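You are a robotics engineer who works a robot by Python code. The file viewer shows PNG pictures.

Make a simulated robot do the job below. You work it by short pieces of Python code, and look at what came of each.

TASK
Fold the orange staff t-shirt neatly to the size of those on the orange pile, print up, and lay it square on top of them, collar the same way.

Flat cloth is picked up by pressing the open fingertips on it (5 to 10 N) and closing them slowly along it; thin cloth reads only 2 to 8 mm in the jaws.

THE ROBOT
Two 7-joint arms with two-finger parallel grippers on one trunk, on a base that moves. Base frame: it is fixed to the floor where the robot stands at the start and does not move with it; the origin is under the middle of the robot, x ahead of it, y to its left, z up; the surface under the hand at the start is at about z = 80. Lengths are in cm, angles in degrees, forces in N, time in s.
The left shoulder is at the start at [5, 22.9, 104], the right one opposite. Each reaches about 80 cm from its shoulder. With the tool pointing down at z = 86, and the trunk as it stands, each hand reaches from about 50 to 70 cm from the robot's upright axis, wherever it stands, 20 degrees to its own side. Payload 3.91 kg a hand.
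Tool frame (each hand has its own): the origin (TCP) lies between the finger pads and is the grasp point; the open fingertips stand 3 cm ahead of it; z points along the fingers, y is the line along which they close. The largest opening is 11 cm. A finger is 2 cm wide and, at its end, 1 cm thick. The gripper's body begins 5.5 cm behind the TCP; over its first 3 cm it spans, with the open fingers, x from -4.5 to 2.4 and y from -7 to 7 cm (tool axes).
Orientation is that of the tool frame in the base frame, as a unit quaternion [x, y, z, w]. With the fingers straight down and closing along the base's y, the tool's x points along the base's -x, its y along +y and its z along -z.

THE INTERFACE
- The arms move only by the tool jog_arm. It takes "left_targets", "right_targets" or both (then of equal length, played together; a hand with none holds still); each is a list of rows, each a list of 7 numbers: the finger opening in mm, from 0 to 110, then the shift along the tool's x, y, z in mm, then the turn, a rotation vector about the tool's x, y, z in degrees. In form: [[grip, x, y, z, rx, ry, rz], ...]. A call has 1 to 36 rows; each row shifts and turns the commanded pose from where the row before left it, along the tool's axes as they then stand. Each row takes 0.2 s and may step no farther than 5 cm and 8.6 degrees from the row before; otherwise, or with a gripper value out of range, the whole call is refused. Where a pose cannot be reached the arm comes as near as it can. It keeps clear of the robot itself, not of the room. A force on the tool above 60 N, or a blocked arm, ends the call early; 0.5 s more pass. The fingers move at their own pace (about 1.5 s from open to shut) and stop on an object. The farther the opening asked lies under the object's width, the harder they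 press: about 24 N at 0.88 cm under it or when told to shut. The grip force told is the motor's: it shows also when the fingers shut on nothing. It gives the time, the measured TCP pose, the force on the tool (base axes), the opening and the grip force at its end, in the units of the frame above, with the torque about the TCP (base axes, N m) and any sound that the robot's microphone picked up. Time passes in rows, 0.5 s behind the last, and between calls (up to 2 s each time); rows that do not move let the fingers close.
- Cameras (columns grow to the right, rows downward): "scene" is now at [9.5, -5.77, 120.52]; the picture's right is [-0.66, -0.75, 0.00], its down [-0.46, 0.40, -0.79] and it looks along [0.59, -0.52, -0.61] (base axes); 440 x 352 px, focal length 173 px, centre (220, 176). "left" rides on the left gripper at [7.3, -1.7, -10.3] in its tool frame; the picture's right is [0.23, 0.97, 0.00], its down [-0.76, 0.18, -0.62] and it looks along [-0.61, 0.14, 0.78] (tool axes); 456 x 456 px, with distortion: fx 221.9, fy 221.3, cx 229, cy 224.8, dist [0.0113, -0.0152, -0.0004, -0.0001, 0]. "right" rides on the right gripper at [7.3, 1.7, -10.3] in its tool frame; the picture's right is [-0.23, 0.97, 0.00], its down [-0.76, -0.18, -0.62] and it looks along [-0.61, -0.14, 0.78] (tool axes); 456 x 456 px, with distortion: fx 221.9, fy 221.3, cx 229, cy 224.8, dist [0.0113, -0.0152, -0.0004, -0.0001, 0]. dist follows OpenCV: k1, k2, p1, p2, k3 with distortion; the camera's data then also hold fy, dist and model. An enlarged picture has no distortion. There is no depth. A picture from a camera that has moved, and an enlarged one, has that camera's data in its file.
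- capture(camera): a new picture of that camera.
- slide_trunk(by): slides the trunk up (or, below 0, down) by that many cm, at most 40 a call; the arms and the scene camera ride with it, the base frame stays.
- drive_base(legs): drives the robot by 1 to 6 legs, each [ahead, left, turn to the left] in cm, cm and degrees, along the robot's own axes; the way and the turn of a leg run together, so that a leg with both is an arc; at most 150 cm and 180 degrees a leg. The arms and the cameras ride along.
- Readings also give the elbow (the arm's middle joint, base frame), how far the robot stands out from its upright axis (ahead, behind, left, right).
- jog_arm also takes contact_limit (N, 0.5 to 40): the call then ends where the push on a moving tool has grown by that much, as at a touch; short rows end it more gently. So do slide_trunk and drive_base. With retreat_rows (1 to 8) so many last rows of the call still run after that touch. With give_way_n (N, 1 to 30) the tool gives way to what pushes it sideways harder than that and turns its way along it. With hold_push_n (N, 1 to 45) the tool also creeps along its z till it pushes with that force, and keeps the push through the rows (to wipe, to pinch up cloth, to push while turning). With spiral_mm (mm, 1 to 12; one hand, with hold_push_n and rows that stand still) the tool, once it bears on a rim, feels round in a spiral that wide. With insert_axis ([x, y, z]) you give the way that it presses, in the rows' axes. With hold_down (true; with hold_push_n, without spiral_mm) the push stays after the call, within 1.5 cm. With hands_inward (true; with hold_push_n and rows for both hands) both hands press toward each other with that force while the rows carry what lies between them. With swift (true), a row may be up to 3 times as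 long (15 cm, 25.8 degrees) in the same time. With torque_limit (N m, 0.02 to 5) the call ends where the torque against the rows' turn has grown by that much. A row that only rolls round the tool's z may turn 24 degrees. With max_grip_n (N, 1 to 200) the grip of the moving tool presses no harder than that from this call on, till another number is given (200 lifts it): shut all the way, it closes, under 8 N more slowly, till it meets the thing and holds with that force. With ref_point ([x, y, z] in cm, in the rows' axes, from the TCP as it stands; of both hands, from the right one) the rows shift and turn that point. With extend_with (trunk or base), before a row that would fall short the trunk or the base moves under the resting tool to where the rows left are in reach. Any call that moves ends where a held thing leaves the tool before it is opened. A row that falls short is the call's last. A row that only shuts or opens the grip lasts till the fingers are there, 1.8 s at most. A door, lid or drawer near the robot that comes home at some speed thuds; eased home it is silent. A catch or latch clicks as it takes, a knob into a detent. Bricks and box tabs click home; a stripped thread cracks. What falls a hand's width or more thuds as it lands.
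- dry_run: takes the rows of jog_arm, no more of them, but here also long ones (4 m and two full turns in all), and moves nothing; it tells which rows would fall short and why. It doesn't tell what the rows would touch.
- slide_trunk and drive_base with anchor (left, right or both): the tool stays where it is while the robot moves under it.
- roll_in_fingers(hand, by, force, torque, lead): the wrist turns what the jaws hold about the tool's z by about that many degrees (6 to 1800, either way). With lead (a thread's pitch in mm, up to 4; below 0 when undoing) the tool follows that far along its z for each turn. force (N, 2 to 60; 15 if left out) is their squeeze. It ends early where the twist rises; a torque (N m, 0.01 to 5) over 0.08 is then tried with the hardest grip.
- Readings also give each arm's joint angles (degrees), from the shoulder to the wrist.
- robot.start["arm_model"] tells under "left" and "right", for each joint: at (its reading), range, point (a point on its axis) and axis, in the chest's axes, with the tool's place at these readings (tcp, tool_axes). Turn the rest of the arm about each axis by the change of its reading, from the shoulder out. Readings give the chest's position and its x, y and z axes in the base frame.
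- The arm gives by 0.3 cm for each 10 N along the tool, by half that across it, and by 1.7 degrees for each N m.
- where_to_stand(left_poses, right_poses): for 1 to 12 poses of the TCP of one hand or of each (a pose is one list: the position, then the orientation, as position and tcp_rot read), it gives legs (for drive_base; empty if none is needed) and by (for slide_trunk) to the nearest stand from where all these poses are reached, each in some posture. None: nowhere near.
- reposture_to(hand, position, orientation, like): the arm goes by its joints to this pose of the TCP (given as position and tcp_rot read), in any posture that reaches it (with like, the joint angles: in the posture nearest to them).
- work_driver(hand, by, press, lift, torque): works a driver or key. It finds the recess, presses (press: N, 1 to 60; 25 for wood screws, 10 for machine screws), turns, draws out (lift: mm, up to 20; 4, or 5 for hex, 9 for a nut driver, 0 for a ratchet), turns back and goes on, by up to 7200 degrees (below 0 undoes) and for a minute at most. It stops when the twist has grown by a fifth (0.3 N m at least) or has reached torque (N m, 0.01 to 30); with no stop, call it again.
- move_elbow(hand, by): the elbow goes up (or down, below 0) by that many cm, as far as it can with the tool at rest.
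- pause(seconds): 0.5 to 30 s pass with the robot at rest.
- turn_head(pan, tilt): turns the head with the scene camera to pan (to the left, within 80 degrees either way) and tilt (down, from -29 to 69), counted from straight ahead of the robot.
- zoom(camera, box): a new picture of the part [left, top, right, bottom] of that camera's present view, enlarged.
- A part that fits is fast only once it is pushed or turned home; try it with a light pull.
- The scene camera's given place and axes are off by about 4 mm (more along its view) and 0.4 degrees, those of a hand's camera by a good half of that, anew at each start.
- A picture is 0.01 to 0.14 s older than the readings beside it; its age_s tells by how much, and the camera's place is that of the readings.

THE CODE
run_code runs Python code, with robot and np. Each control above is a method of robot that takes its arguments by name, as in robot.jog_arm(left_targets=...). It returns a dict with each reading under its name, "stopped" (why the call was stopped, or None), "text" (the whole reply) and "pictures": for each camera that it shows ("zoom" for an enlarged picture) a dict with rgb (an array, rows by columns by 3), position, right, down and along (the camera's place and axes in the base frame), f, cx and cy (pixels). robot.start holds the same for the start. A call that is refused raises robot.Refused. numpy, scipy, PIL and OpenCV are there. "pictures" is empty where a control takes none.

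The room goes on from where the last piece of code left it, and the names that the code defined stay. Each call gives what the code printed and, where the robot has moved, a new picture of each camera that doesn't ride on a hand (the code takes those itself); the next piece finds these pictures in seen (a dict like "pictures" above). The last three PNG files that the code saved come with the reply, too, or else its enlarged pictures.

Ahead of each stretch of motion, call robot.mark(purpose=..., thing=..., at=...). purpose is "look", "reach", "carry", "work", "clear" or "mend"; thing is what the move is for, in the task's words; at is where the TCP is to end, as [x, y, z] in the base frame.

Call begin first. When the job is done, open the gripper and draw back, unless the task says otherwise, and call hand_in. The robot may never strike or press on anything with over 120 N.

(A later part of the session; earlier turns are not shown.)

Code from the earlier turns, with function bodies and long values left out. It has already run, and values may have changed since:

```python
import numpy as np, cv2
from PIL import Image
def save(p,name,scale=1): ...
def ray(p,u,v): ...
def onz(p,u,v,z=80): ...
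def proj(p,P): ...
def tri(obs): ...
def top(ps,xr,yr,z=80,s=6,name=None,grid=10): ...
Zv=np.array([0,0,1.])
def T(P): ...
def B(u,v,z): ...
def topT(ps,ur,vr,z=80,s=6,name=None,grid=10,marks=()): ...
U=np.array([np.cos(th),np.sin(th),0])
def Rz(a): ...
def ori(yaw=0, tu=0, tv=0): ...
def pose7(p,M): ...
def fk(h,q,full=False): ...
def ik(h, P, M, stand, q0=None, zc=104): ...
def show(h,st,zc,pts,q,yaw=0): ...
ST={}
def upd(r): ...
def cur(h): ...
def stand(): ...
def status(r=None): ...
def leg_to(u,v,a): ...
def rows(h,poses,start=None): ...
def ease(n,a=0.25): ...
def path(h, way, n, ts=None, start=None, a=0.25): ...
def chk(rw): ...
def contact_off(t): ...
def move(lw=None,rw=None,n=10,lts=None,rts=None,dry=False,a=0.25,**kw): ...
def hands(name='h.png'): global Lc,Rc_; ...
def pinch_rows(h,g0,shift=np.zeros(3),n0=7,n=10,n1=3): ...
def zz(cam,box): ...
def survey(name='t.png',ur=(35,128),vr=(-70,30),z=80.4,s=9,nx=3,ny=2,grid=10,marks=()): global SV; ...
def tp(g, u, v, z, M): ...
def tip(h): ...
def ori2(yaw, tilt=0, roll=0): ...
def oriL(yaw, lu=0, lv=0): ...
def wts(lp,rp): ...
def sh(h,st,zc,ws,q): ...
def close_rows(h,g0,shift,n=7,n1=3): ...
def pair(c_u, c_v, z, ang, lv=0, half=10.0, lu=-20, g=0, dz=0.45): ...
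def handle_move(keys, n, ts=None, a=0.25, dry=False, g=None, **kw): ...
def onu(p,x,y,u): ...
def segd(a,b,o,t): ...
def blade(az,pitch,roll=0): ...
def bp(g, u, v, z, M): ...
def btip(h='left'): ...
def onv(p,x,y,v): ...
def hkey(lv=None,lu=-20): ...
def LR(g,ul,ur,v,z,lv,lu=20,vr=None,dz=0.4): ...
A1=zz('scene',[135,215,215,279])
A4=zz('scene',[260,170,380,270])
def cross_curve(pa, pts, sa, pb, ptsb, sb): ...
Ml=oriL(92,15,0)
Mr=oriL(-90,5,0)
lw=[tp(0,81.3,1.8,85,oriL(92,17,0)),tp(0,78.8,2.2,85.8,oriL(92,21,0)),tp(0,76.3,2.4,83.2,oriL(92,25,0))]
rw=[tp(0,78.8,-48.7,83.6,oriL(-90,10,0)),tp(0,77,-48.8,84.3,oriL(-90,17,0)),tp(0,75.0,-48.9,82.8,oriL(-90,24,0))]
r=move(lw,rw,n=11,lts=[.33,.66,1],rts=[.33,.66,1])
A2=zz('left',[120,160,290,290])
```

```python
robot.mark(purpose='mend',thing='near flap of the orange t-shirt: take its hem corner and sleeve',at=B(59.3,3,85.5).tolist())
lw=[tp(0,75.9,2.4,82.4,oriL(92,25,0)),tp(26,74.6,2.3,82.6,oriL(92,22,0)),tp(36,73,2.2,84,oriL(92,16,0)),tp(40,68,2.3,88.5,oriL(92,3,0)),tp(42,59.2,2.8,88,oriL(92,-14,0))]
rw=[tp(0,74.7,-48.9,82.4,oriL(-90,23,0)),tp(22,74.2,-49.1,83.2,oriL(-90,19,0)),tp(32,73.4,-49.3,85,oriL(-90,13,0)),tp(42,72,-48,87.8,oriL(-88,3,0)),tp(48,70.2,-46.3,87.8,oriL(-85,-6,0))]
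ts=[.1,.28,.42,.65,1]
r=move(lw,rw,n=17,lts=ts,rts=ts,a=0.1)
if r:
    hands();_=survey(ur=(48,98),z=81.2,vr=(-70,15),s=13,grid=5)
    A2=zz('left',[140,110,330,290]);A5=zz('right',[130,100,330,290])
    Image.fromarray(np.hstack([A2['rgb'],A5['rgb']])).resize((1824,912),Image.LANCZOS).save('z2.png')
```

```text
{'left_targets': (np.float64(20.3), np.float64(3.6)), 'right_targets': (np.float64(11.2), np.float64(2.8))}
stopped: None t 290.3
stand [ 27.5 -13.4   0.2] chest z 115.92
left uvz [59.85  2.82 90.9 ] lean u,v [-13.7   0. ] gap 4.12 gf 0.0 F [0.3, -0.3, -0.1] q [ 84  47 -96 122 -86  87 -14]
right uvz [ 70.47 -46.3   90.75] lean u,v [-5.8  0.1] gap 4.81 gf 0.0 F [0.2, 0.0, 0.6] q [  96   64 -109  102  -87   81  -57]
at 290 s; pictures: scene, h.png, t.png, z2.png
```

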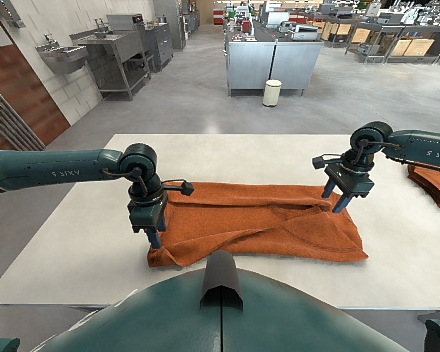

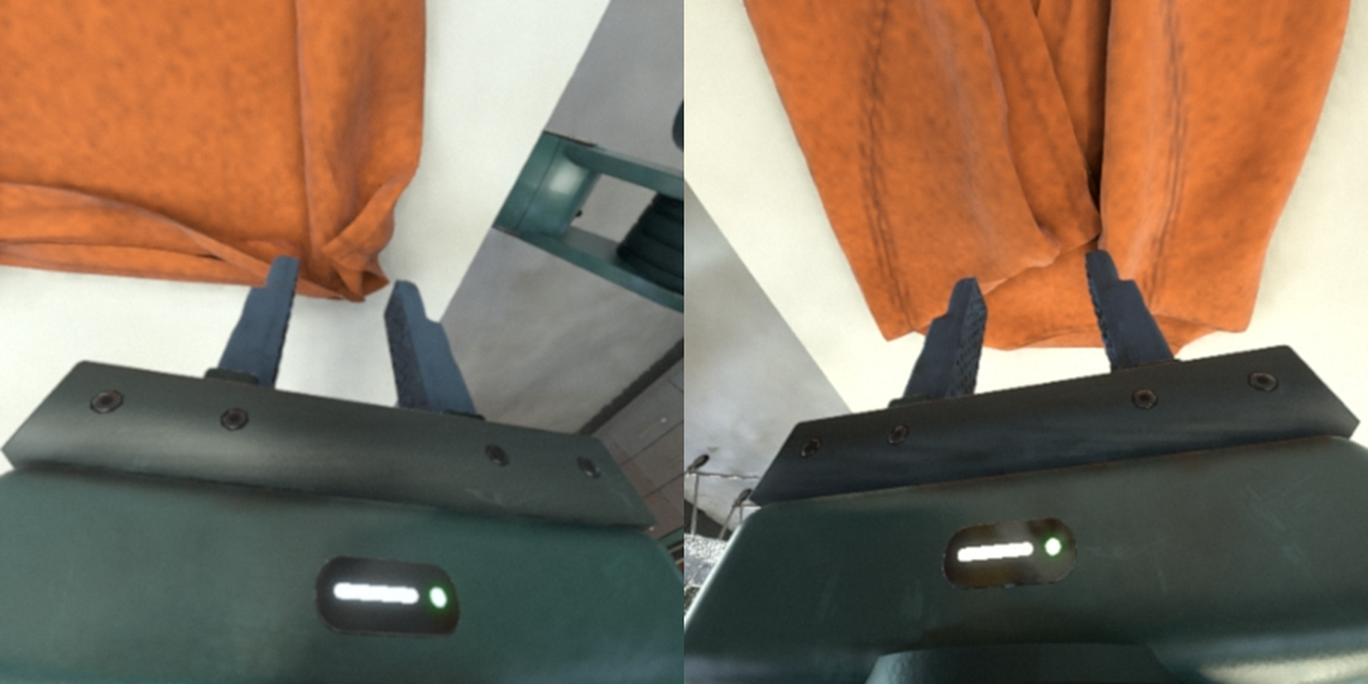

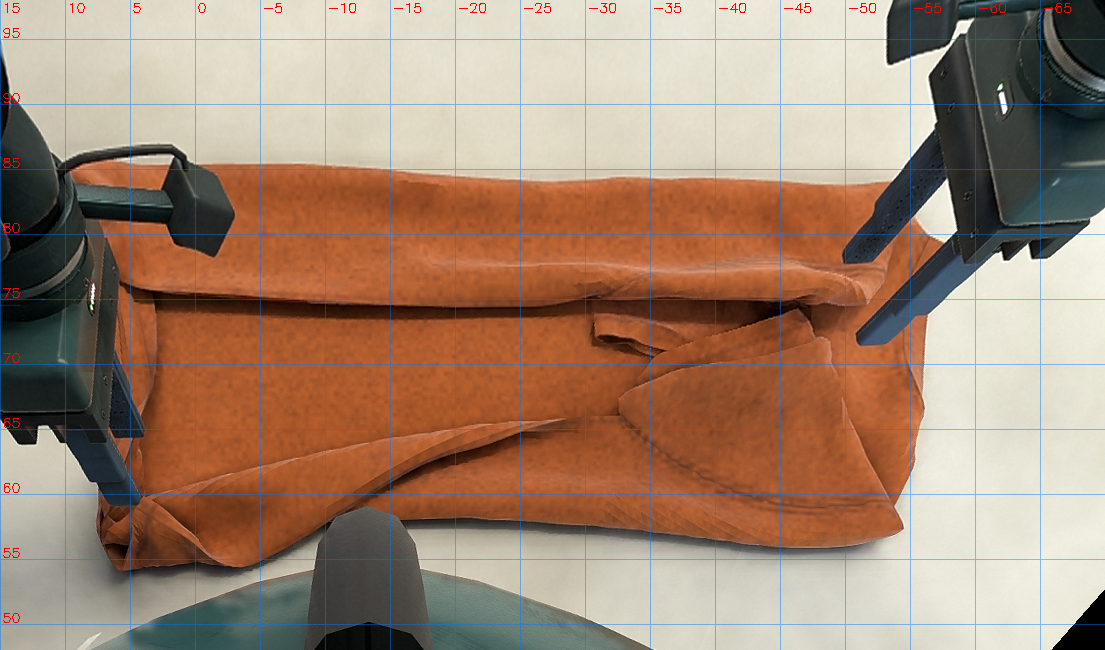

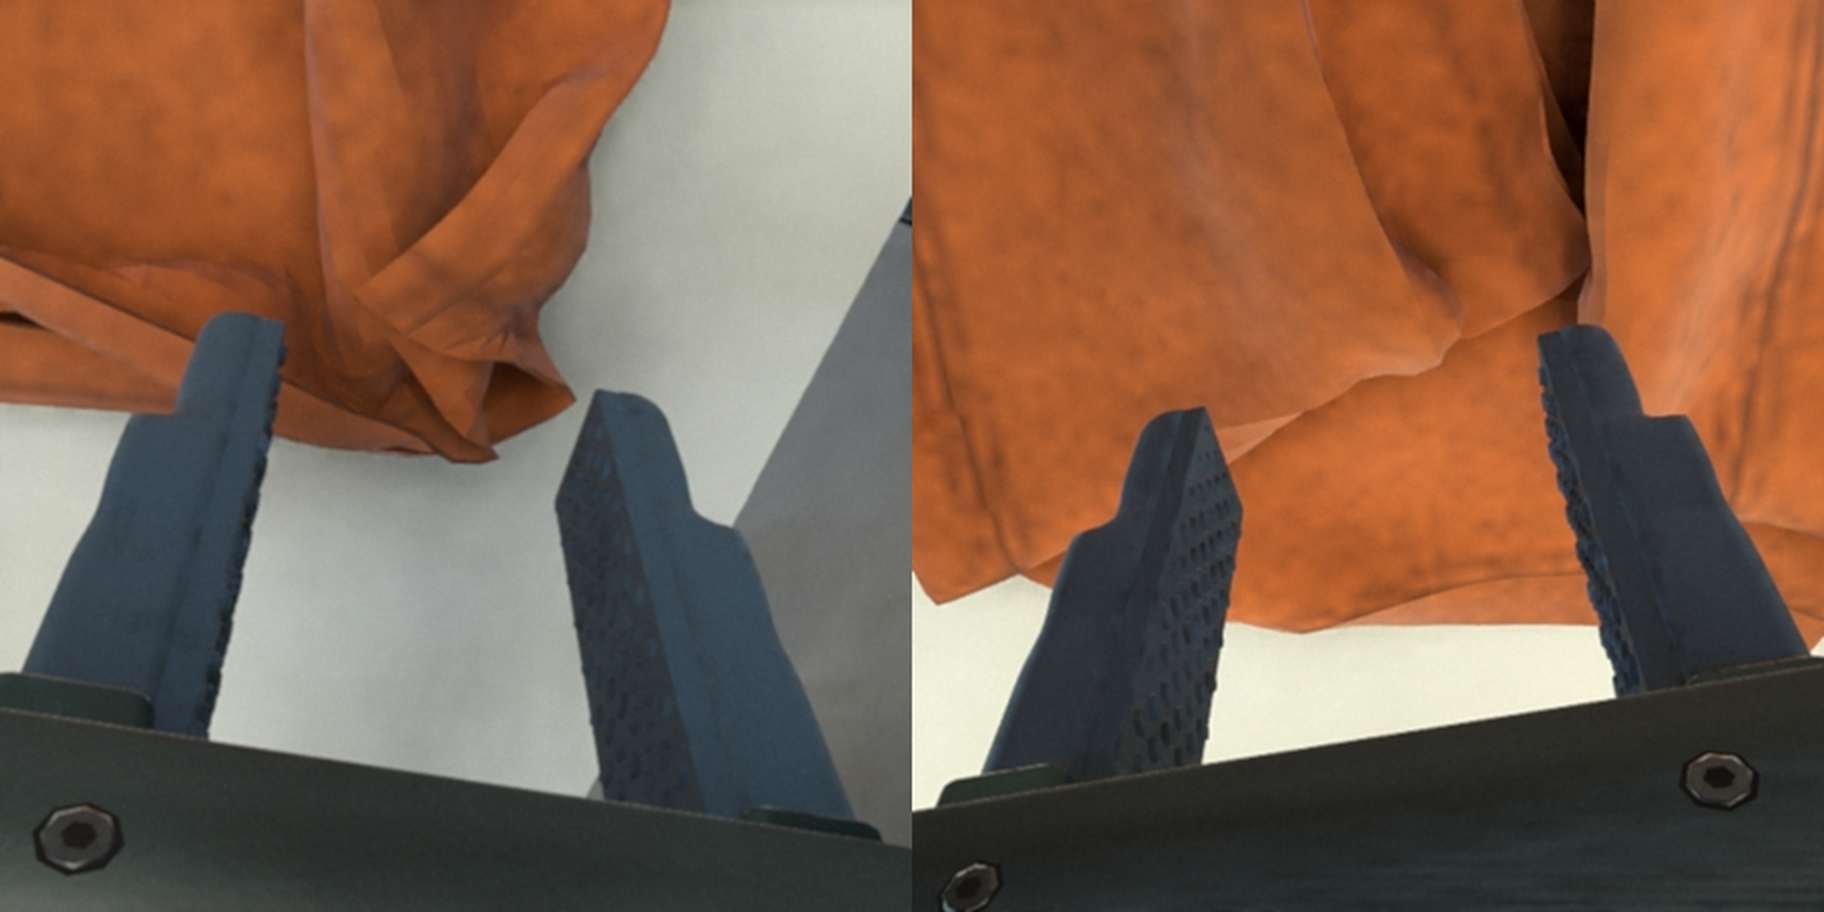

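```python
for n,(a,b) in dict(hemN=((371,430),(355,296)),loopN=((206,724),(576,400)),foldN=((168,610),(497,457)),seamcross=((400,478),(430,255)),hemmid=((297,562),(492,362)),seamedge=((535,590),(555,88))).items():
    P,e=tri([(A1,a[0]/2.5,a[1]/2.5),(A2,b[0]/2,b[1]/2)]);print(n,np.round(T(P),1),e)
cross_curve(A1,[(270,466),(330,450),(400,425),(480,403),(560,382)],2.5,A2,[(380,380),(345,345),(328,290),(320,220),(314,150),(306,70),(308,0)],2)
for n,(a,b) in dict(cuffN=((532,331),(1590-912,255)),pleatN=((595,371),(1452-912,335))).items():
    P,e=tri([(A4,a[0]/2.5,a[1]/2.5),(A5,b[0]/2,b[1]/2)]);print(n,np.round(T(P),1),e)
cross_curve(A4,[(605,378),(640,420),(690,480),(715,520)],2.5,A5,[(548,330),(530,365),(450,382),(390,412),(320,460),(200,520),(115,575)],2)
```

```text
hemN [59.1  3.5 83.1] [np.float64(0.16), np.float64(0.16)]
loopN [53.7  5.4 82.5] [np.float64(0.12), np.float64(0.12)]
foldN [55.5  6.4 83.4] [np.float64(0.14), np.float64(0.14)]
seamcross [58.   2.5 83.3] [np.float64(0.07), np.float64(0.07)]
hemmid [56.3  4.2 83.5] [np.float64(0.19), np.float64(0.19)]
seamedge [56.3 -0.3 82.2] [np.float64(0.06), np.float64(0.06)]
(270, 466) [58.4  5.3 82.9] 0.0 [373. 373.]
(330, 450) [59.1  4.5 81.9] 0.0 [333. 305.]
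(400, 425) [59.6  3.2 81.9] 0.01 [322. 236.]
(480, 403) [60.1  1.6 81.9] 0.0 [314. 147.]
(560, 382) [60.6 -0.  82. ] 0.01 [307.  44.]
cuffN [ 74.  -46.9  80.8] [np.float64(0.02), np.float64(0.02)]
pleatN [ 71.2 -47.6  82.2] [np.float64(0.0), np.float64(0.0)]
(605, 378) [ 71.1 -48.1  81.9] 0.0 [538. 350.]
(640, 420) [ 69.3 -48.6  81.9] 0.0 [453. 381.]
(690, 480) [ 67.2 -49.8  81.2] 0.0 [374. 423.]
(715, 520) [ 66.3 -50.8  80.1] 0.0 [351. 439.]
at 290 s; pictures: none, as the robot has not moved
```

```python
Ml=oriL(92,-24,0);Mr=oriL(-85,-19,0)
r=move([tp(42,58.7,3.1,83.35,Ml)],[tp(44,70.5,-46.2,81.9,Mr)],n=7)
if r and ST['left_contact_force'][2]<2.5 and ST['right_contact_force'][2]<3.5:
    r=robot.jog_arm(left_targets=close_rows('left',42,-1.5*U-0.8*Zv,n=8,n1=3),right_targets=close_rows('right',44,-1.3*U-0.7*Zv,n=8,n1=3));status(r)
    print(tip('left'),tip('right'))
    a=zz('left',[130,70,350,290]);b=zz('right',[110,70,330,290])
    Image.fromarray(np.hstack([a['rgb'],b['rgb']])).resize((1368,684),Image.LANCZOS).save('h.png')
```

```text
{'left_targets': (np.float64(8.2), np.float64(1.8)), 'right_targets': (np.float64(10.4), np.float64(2.2))}
stopped: None t 292.6
stand [ 27.5 -13.4   0.2] chest z 115.89
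left uvz [59.99  3.16 86.06] lean u,v [-23.9  -0.1] gap 4.12 gf 0.0 F [0.4, -0.1, 0.0] q [  78   43 -100  111  -82   86  -22]
right uvz [ 71.46 -46.24  84.75] lean u,v [-19.5   0.2] gap 4.44 gf 0.0 F [0.0, -0.2, 0.8] q [  88   52 -112   84  -78   83  -65]
stopped: None t 294.9
stand [ 27.5 -13.4   0.2] chest z 115.89
left uvz [58.47  3.06 85.25] lean u,v [-24.1   0. ] gap 0.17 gf 24.0 F [0.4, -0.2, 0.0] q [  77   44 -100  113  -84   85  -20]
right uvz [ 70.25 -46.29  83.97] lean u,v [-19.3   0.2] gap 0.35 gf 24.1 F [0.6, -0.1, 1.2] q [  88   54 -112   87  -79   82  -64]
[57.2395902   3.06460793 82.51188586] [ 69.26199509 -46.2769188   81.13835788]
at 295 s; pictures: scene, h.png
```

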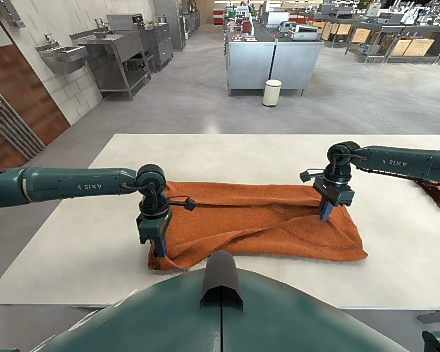

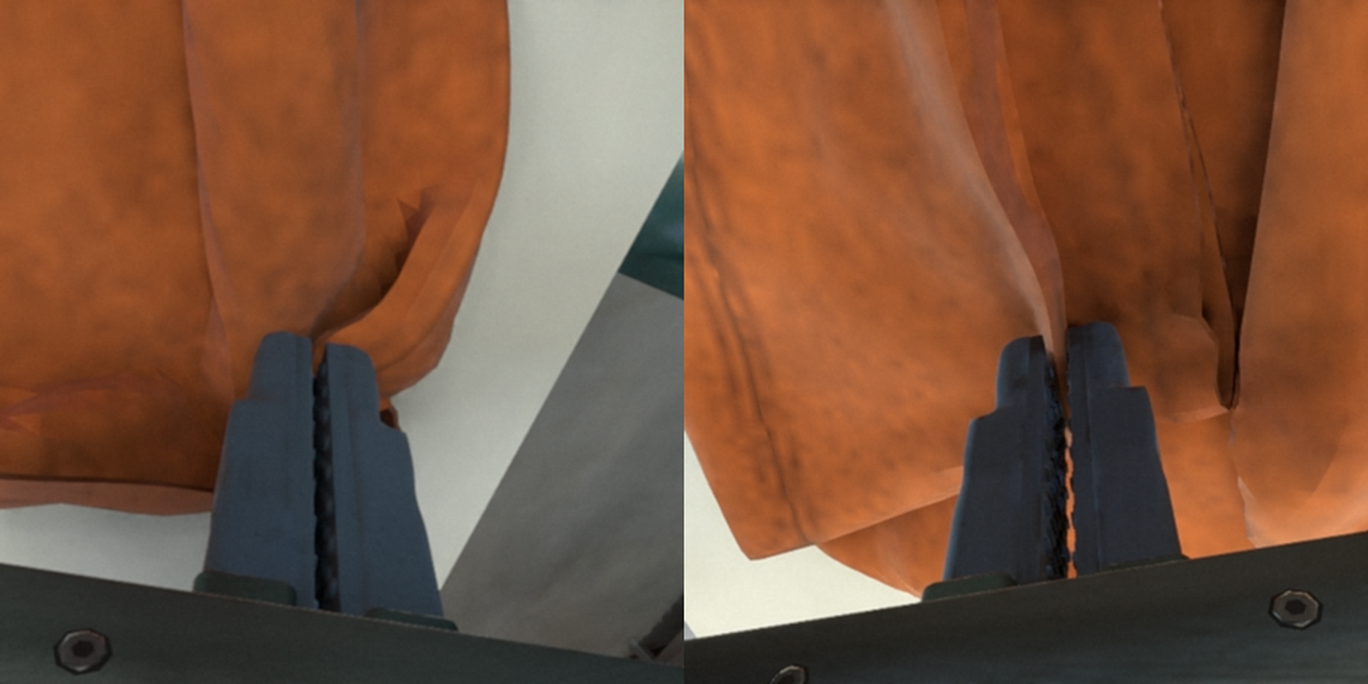

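```python
robot.mark(purpose='mend',thing='orange t-shirt: redo the near fold',at=B(69,9,85.5).tolist())
lw=[tp(0,57.5,5.3,87,oriL(92,-18,0)),tp(0,59,7.8,91,oriL(92,-12,0)),tp(0,61,8.6,93,oriL(92,-8,0))]
rw=[tp(0,68,-46.6,88,oriL(-85,-14,0)),tp(0,66.5,-47,96.5,oriL(-85,-8,0)),tp(0,66,-47.3,102.5,oriL(-85,-5,0))]
r=move(lw,rw,n=11,lts=[.33,.7,1],rts=[.33,.7,1])
if r:
    hands();_=survey(ur=(48,98),z=81.2,vr=(-70,15),s=13,grid=5);A4=zz('scene',[280,150,400,270]);save(A4,'z1.png',2.5)
```

```text
{'left_targets': (np.float64(17.2), np.float64(2.0)), 'right_targets': (np.float64(27.0), np.float64(1.8))}
stopped: None t 297.8
stand [ 27.5 -13.4   0.2] chest z 115.88
left uvz [61.51  8.66 95.91] lean u,v [-8.2 -0.1] gap 0.17 gf 24.1 F [0.1, -0.6, -0.4] q [ 91  58 -93 125 -84  91 -22]
right uvz [ 66.2  -47.2  105.45] lean u,v [-4.9 -0. ] gap 0.35 gf 24.5 F [0.3, 0.7, 0.0] q [ 112   72 -100  111  -76  102  -55]
at 298 s; pictures: scene, h.png, t.png, z1.png
```

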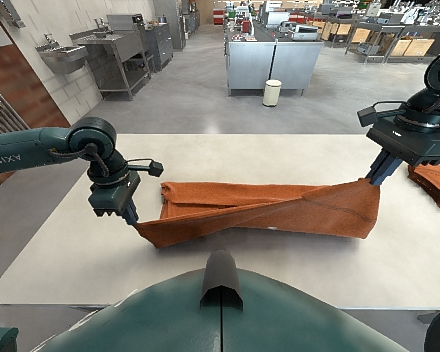

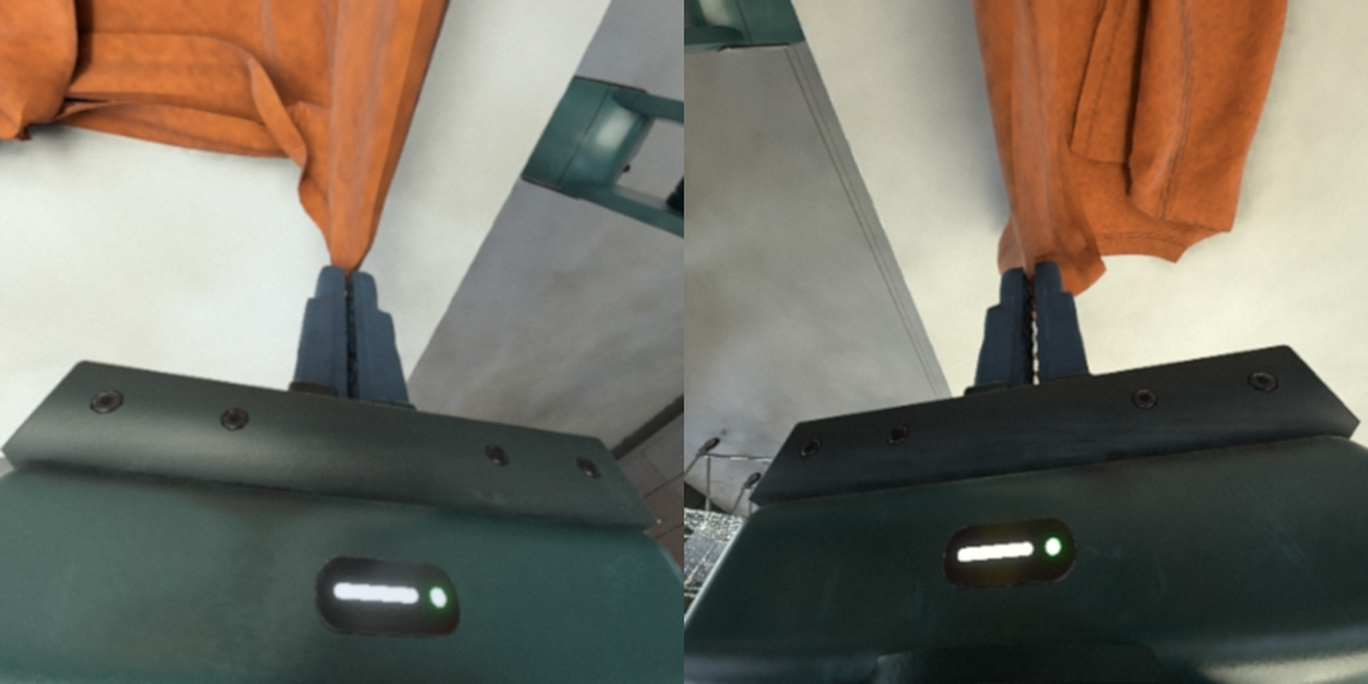

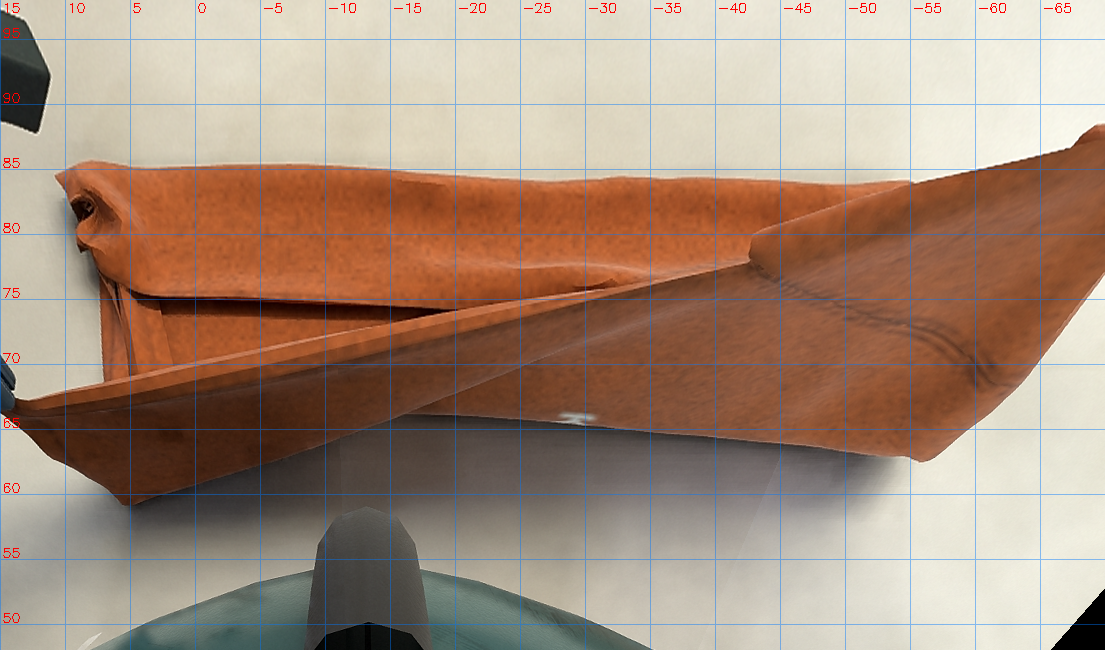

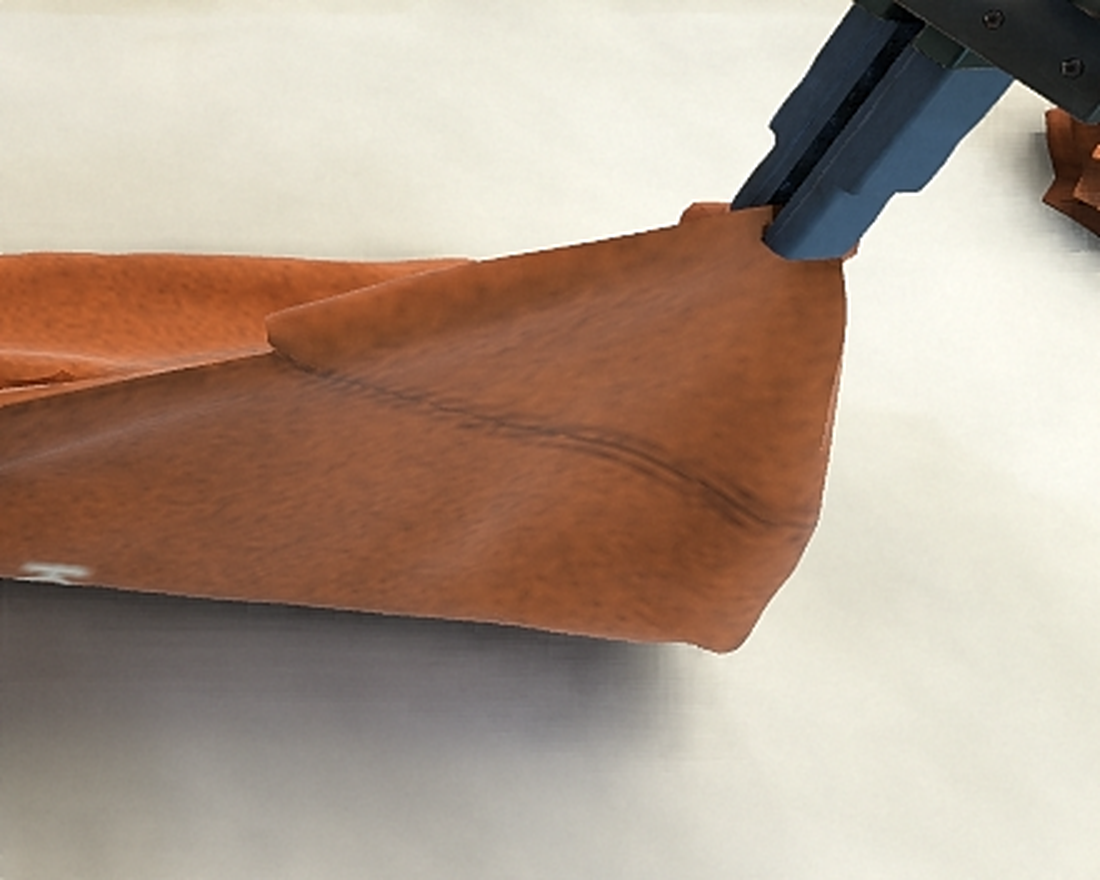

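```python
lw=[tp(0,63,9.6,97,oriL(92,-8,0)),tp(0,64.5,10.2,100,oriL(92,-8,0))]
rw=[tp(0,65.5,-46.8,102,oriL(-85,-5,0)),tp(0,64.5,-46.3,101.2,oriL(-85,-5,0))]
r=move(lw,rw,n=6,lts=[.55,1],rts=[.55,1])
if r:
    hands();_=survey(ur=(48,98),z=81.2,vr=(-70,15),s=13,grid=5);A2=zz('left',[0,0,280,230]);save(A2,'z2.png',2.2)
```

```text
{'left_targets': (np.float64(17.0), np.float64(0.1)), 'right_targets': (np.float64(6.6), np.float64(0.0))}
stopped: None t 300.1
stand [ 27.5 -13.4   0.2] chest z 115.88
left uvz [ 64.86  10.13 103.02] lean u,v [-7.9  0.2] gap 0.17 gf 23.9 F [-0.1, -0.9, -0.7] q [ 98  57 -88 117 -76 100 -27]
right uvz [ 64.73 -46.34 104.18] lean u,v [-4.9  0.1] gap 0.35 gf 24.1 F [0.4, 0.5, 0.1] q [ 111   74 -100  116  -77  100  -52]
at 302 s; pictures: scene, h.png, t.png, z2.png
```

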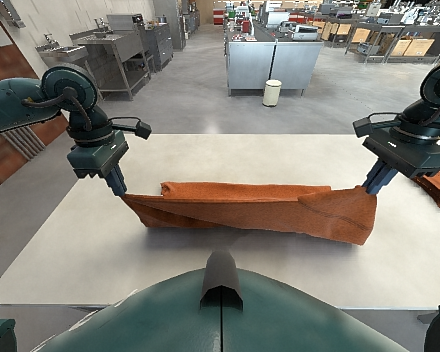

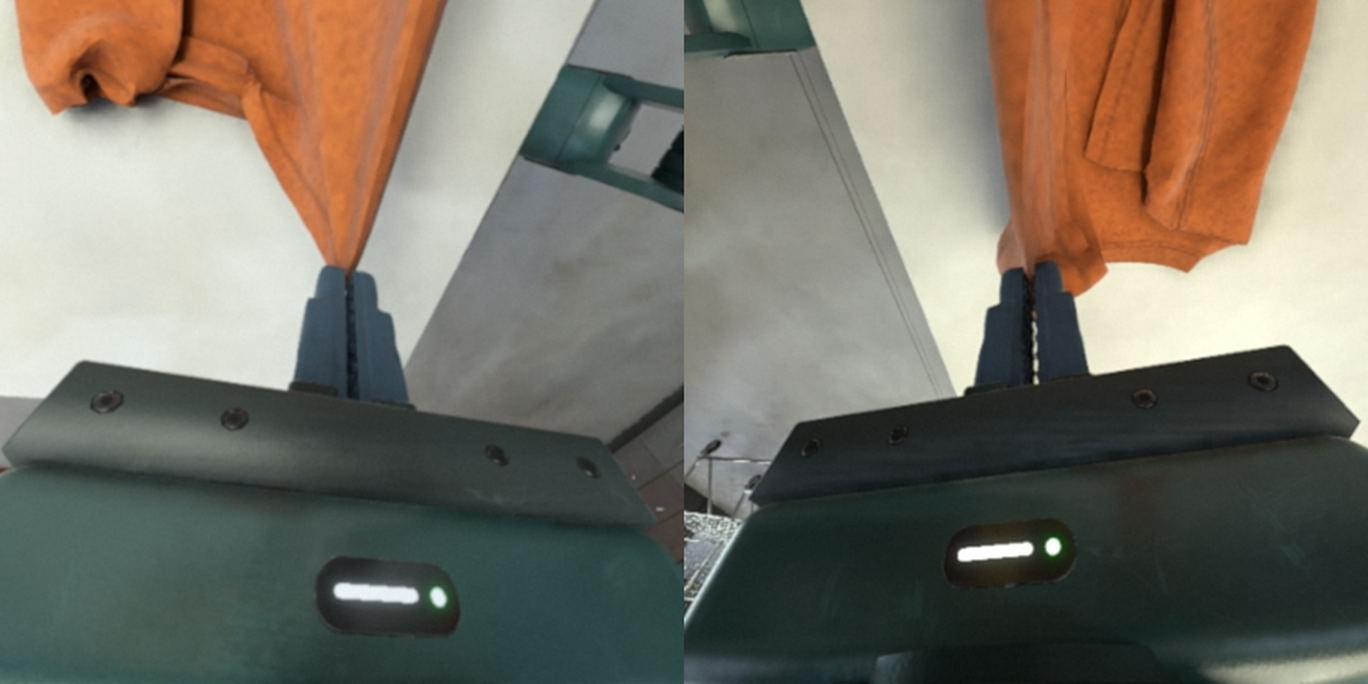

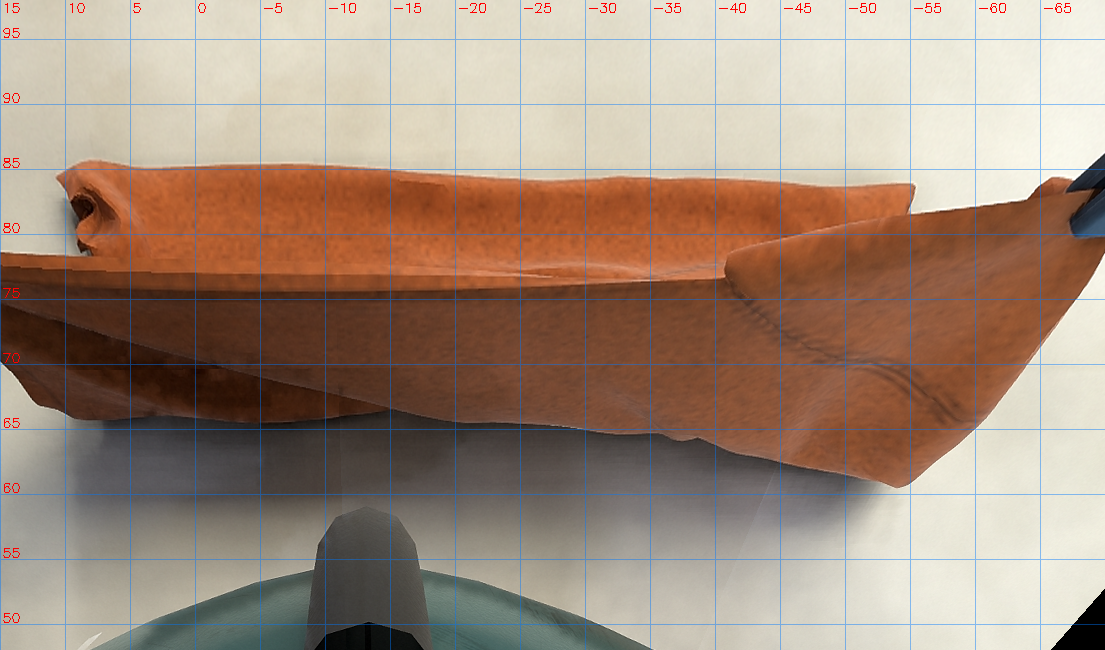

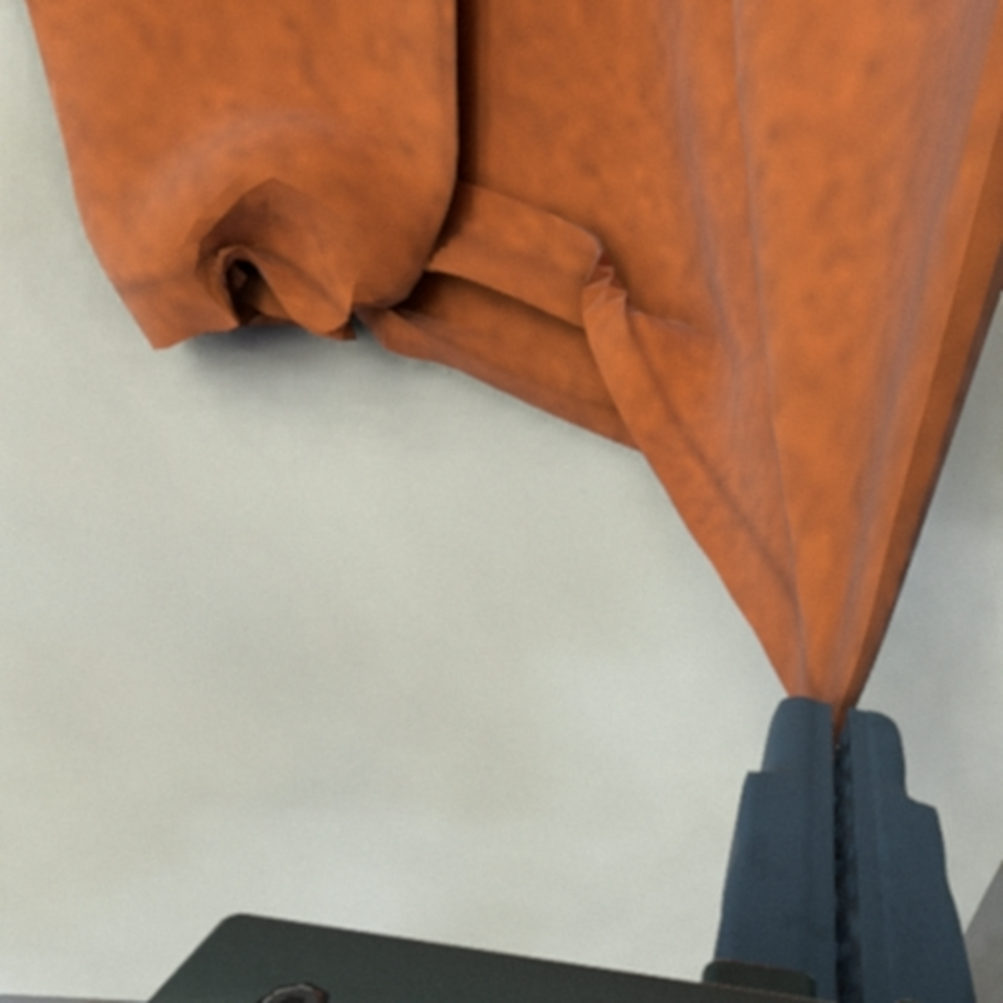

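```python
lw=[tp(0,59.5,9.6,94.5,oriL(92,-6,0)),tp(0,56.8,9.2,89.3,oriL(92,-6,0)),tp(0,61.5,9.2,88.2,oriL(92,-14,0)),tp(0,66.8,9.2,83.8,oriL(92,-22,0))]
rw=[tp(0,59.5,-46.3,98,oriL(-85,-3,0)),tp(0,56.5,-46.3,94.8,oriL(-85,-3,0)),tp(0,64,-46,93.3,oriL(-85,-11,0)),tp(0,71.3,-45.6,86,oriL(-85,-19,0))]
ts=[.22,.42,.68,1]
r=move(lw,rw,n=20,lts=ts,rts=ts,a=0.15)
if r:
    hands();_=survey(ur=(48,98),z=81.2,vr=(-70,15),s=13,grid=5);A4=zz('scene',[280,160,390,270]);save(A4,'z1.png',2.5)
```

```text
{'left_targets': (np.float64(19.9), np.float64(1.7)), 'right_targets': (np.float64(22.7), np.float64(1.7))}
stopped: None t 307.1
stand [ 27.5 -13.4   0.2] chest z 115.89
left uvz [67.9   9.17 86.51] lean u,v [-21.9   0. ] gap 0.17 gf 24.1 F [0.1, -0.1, -0.2] q [ 81  45 -98  95 -81  90 -39]
right uvz [ 72.26 -45.6   88.86] lean u,v [-18.8  -0.4] gap 0.35 gf 24.0 F [0.2, 0.4, 0.4] q [  92   53 -110   86  -77   88  -64]
at 307 s; pictures: scene, h.png, t.png, z1.png
```

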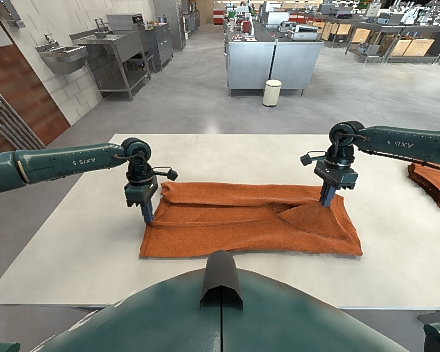

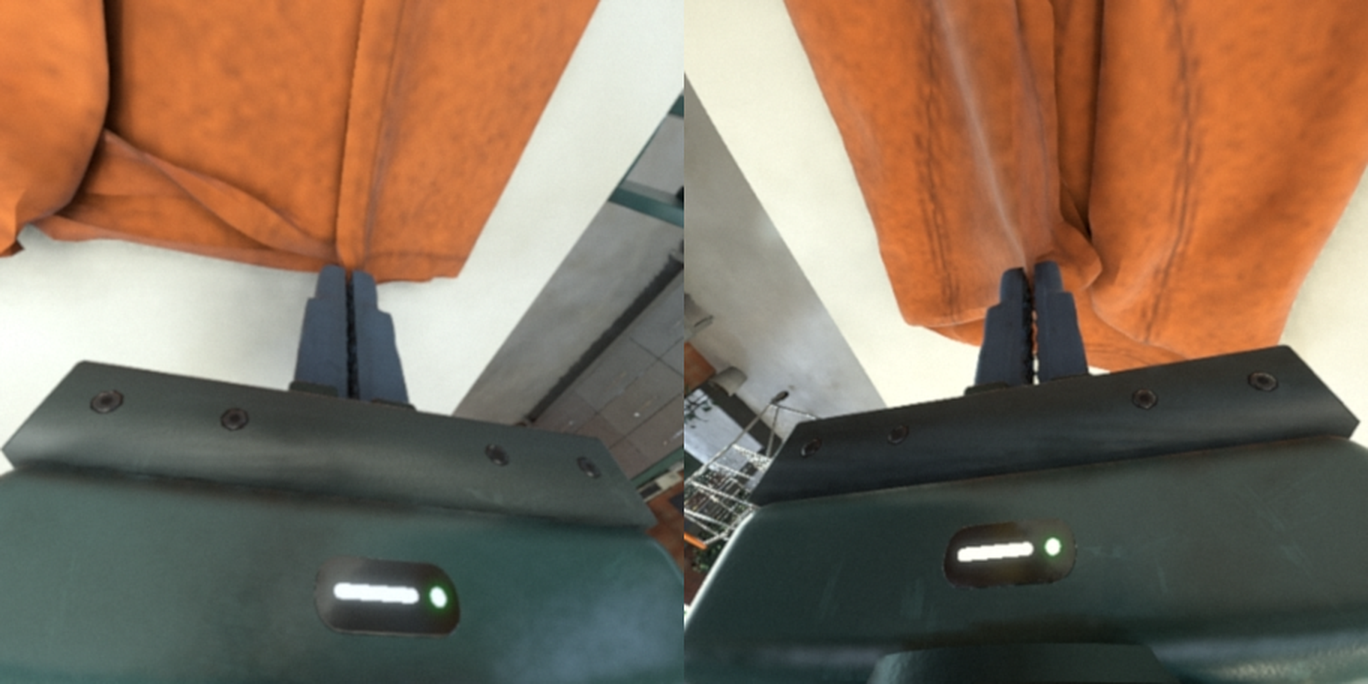

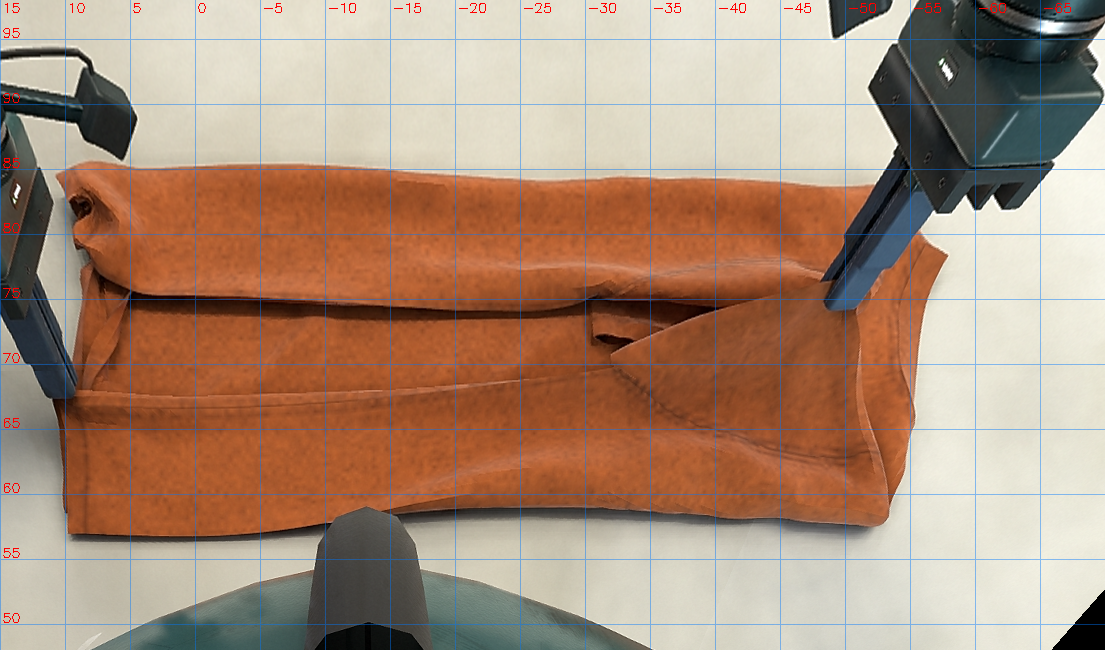

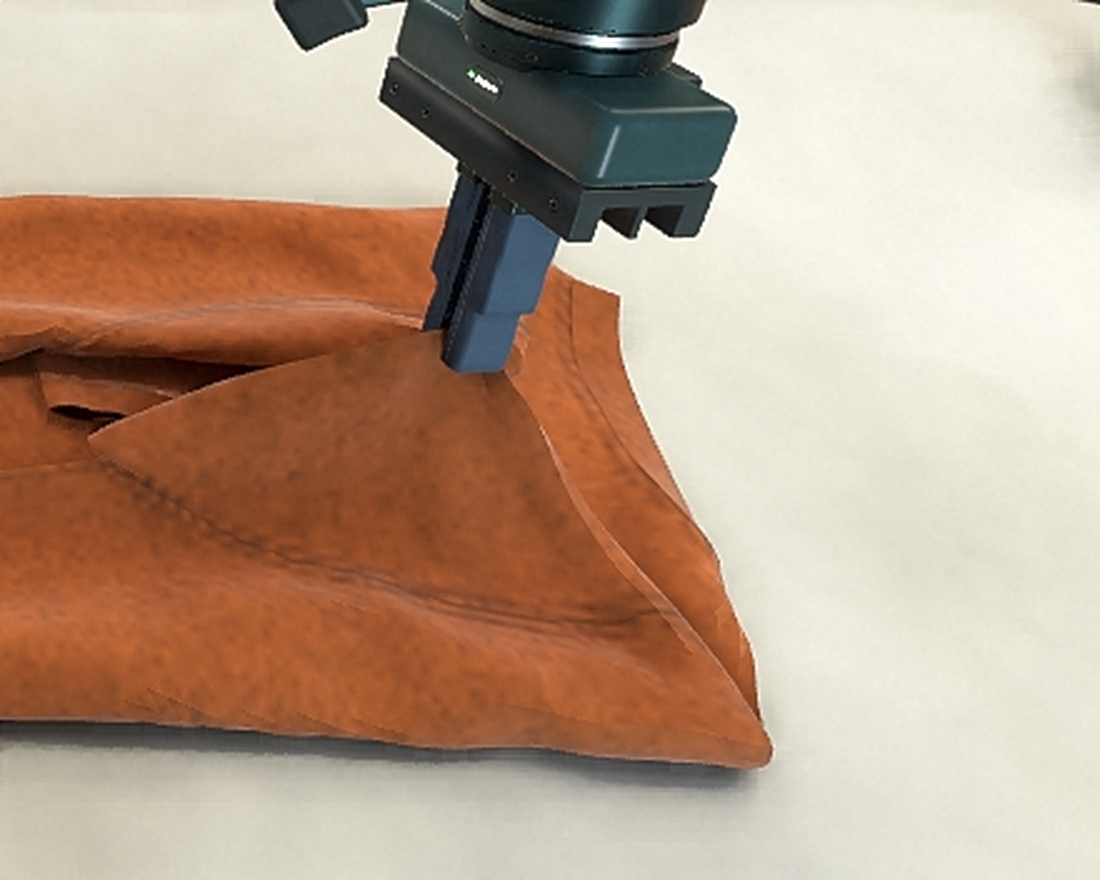

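```python
lw=[tp(0,69.8,9.4,82.4,oriL(92,-24,0)),tp(26,71.2,9.5,82.7,oriL(92,-21,0)),tp(34,72.8,9.5,85,oriL(92,-14,0)),tp(38,77,9,89,oriL(92,-4,0)),tp(40,81.3,8.2,89.5,oriL(92,3,0))]
rw=[tp(0,72.3,-45.6,83.4,oriL(-85,-20,0)),tp(26,73.6,-45.6,83.8,oriL(-85,-18,0)),tp(34,74.8,-45.6,86,oriL(-85,-13,0)),tp(40,74,-43,90.5,oriL(-76,-6,0)),tp(44,73,-38,93,oriL(-62,0,0))]
ts=[.22,.4,.54,.78,1]
r=move(lw,rw,n=19,lts=ts,rts=ts,a=0.1)
if r:
    hands();_=survey(ur=(48,98),z=81.2,vr=(-70,15),s=13,grid=5)
    A2=zz('left',[130,120,330,300]);save(A2,'z2.png',2.2)
```

```text
{'left_targets': (np.float64(14.6), np.float64(2.8)), 'right_targets': (np.float64(15.3), np.float64(3.9))}
stopped: None t 311.5
stand [ 27.5 -13.4   0.2] chest z 115.86
left uvz [81.17  8.24 92.49] lean u,v [ 2.8 -0. ] gap 3.89 gf 0.0 F [0.4, -0.2, -0.4] q [ 88  39 -95  84 -93  82 -43]
right uvz [ 73.1  -38.05  96.01] lean u,v [-0.3 -0. ] gap 4.23 gf 0.1 F [0.4, 0.0, 0.2] q [ 102   53 -107  105  -85   81  -68]
at 312 s; pictures: scene, h.png, t.png, z2.png
```

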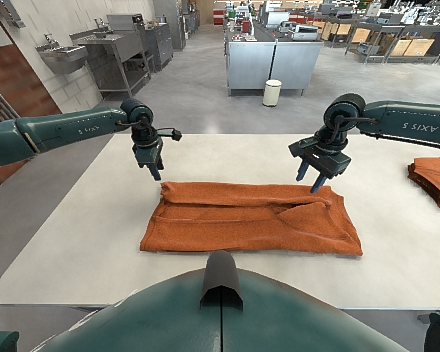

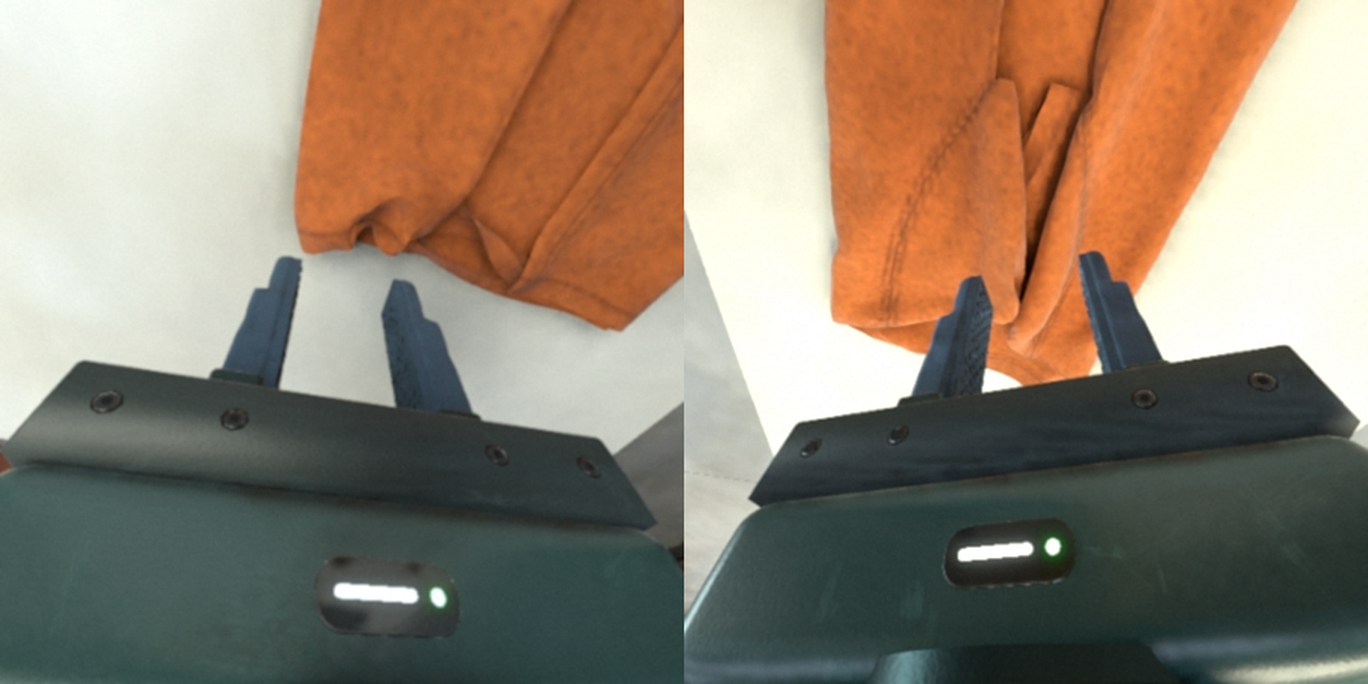

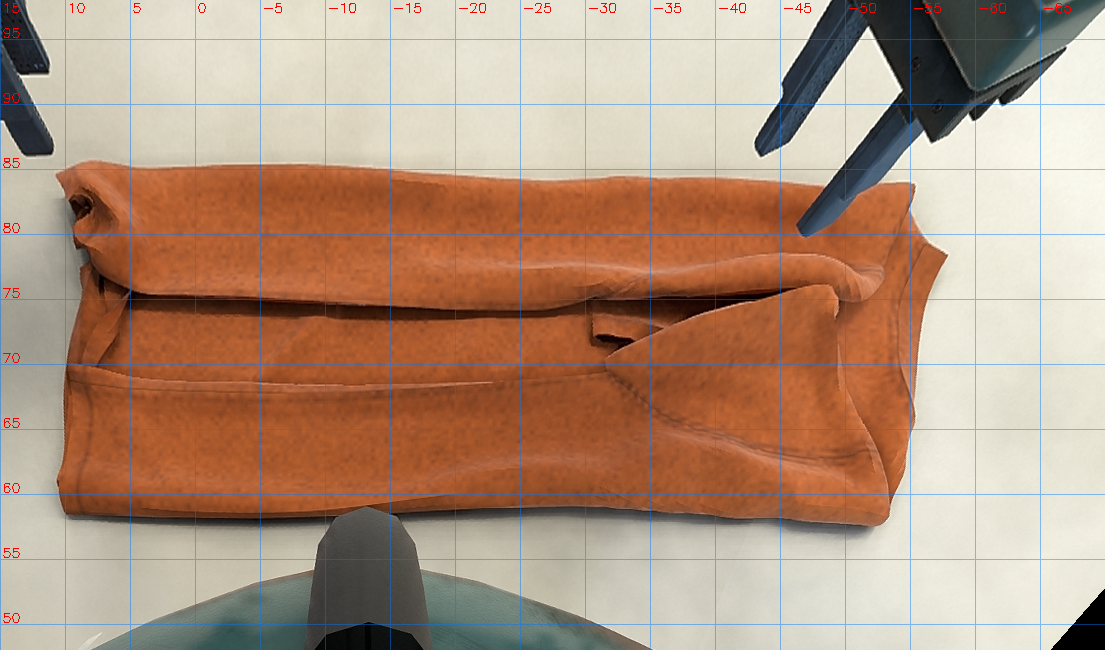

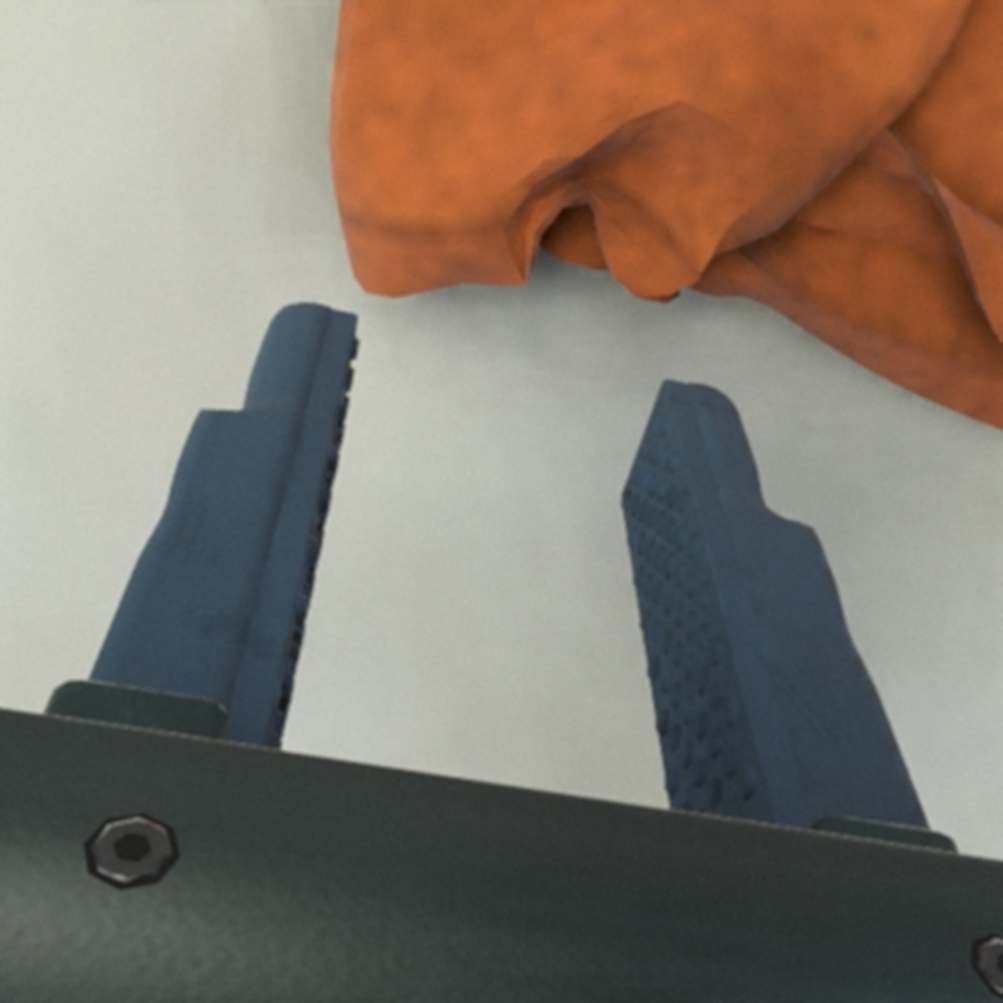

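```python
A3=zz('scene',[152,175,188,204]);save(A3,'z1.png',2.5)
A2=zz('left',[215,115,315,190]);save(A2,'z2.png',2.2)
```

```text
at 312 s; pictures: z1.png, z2.png
```

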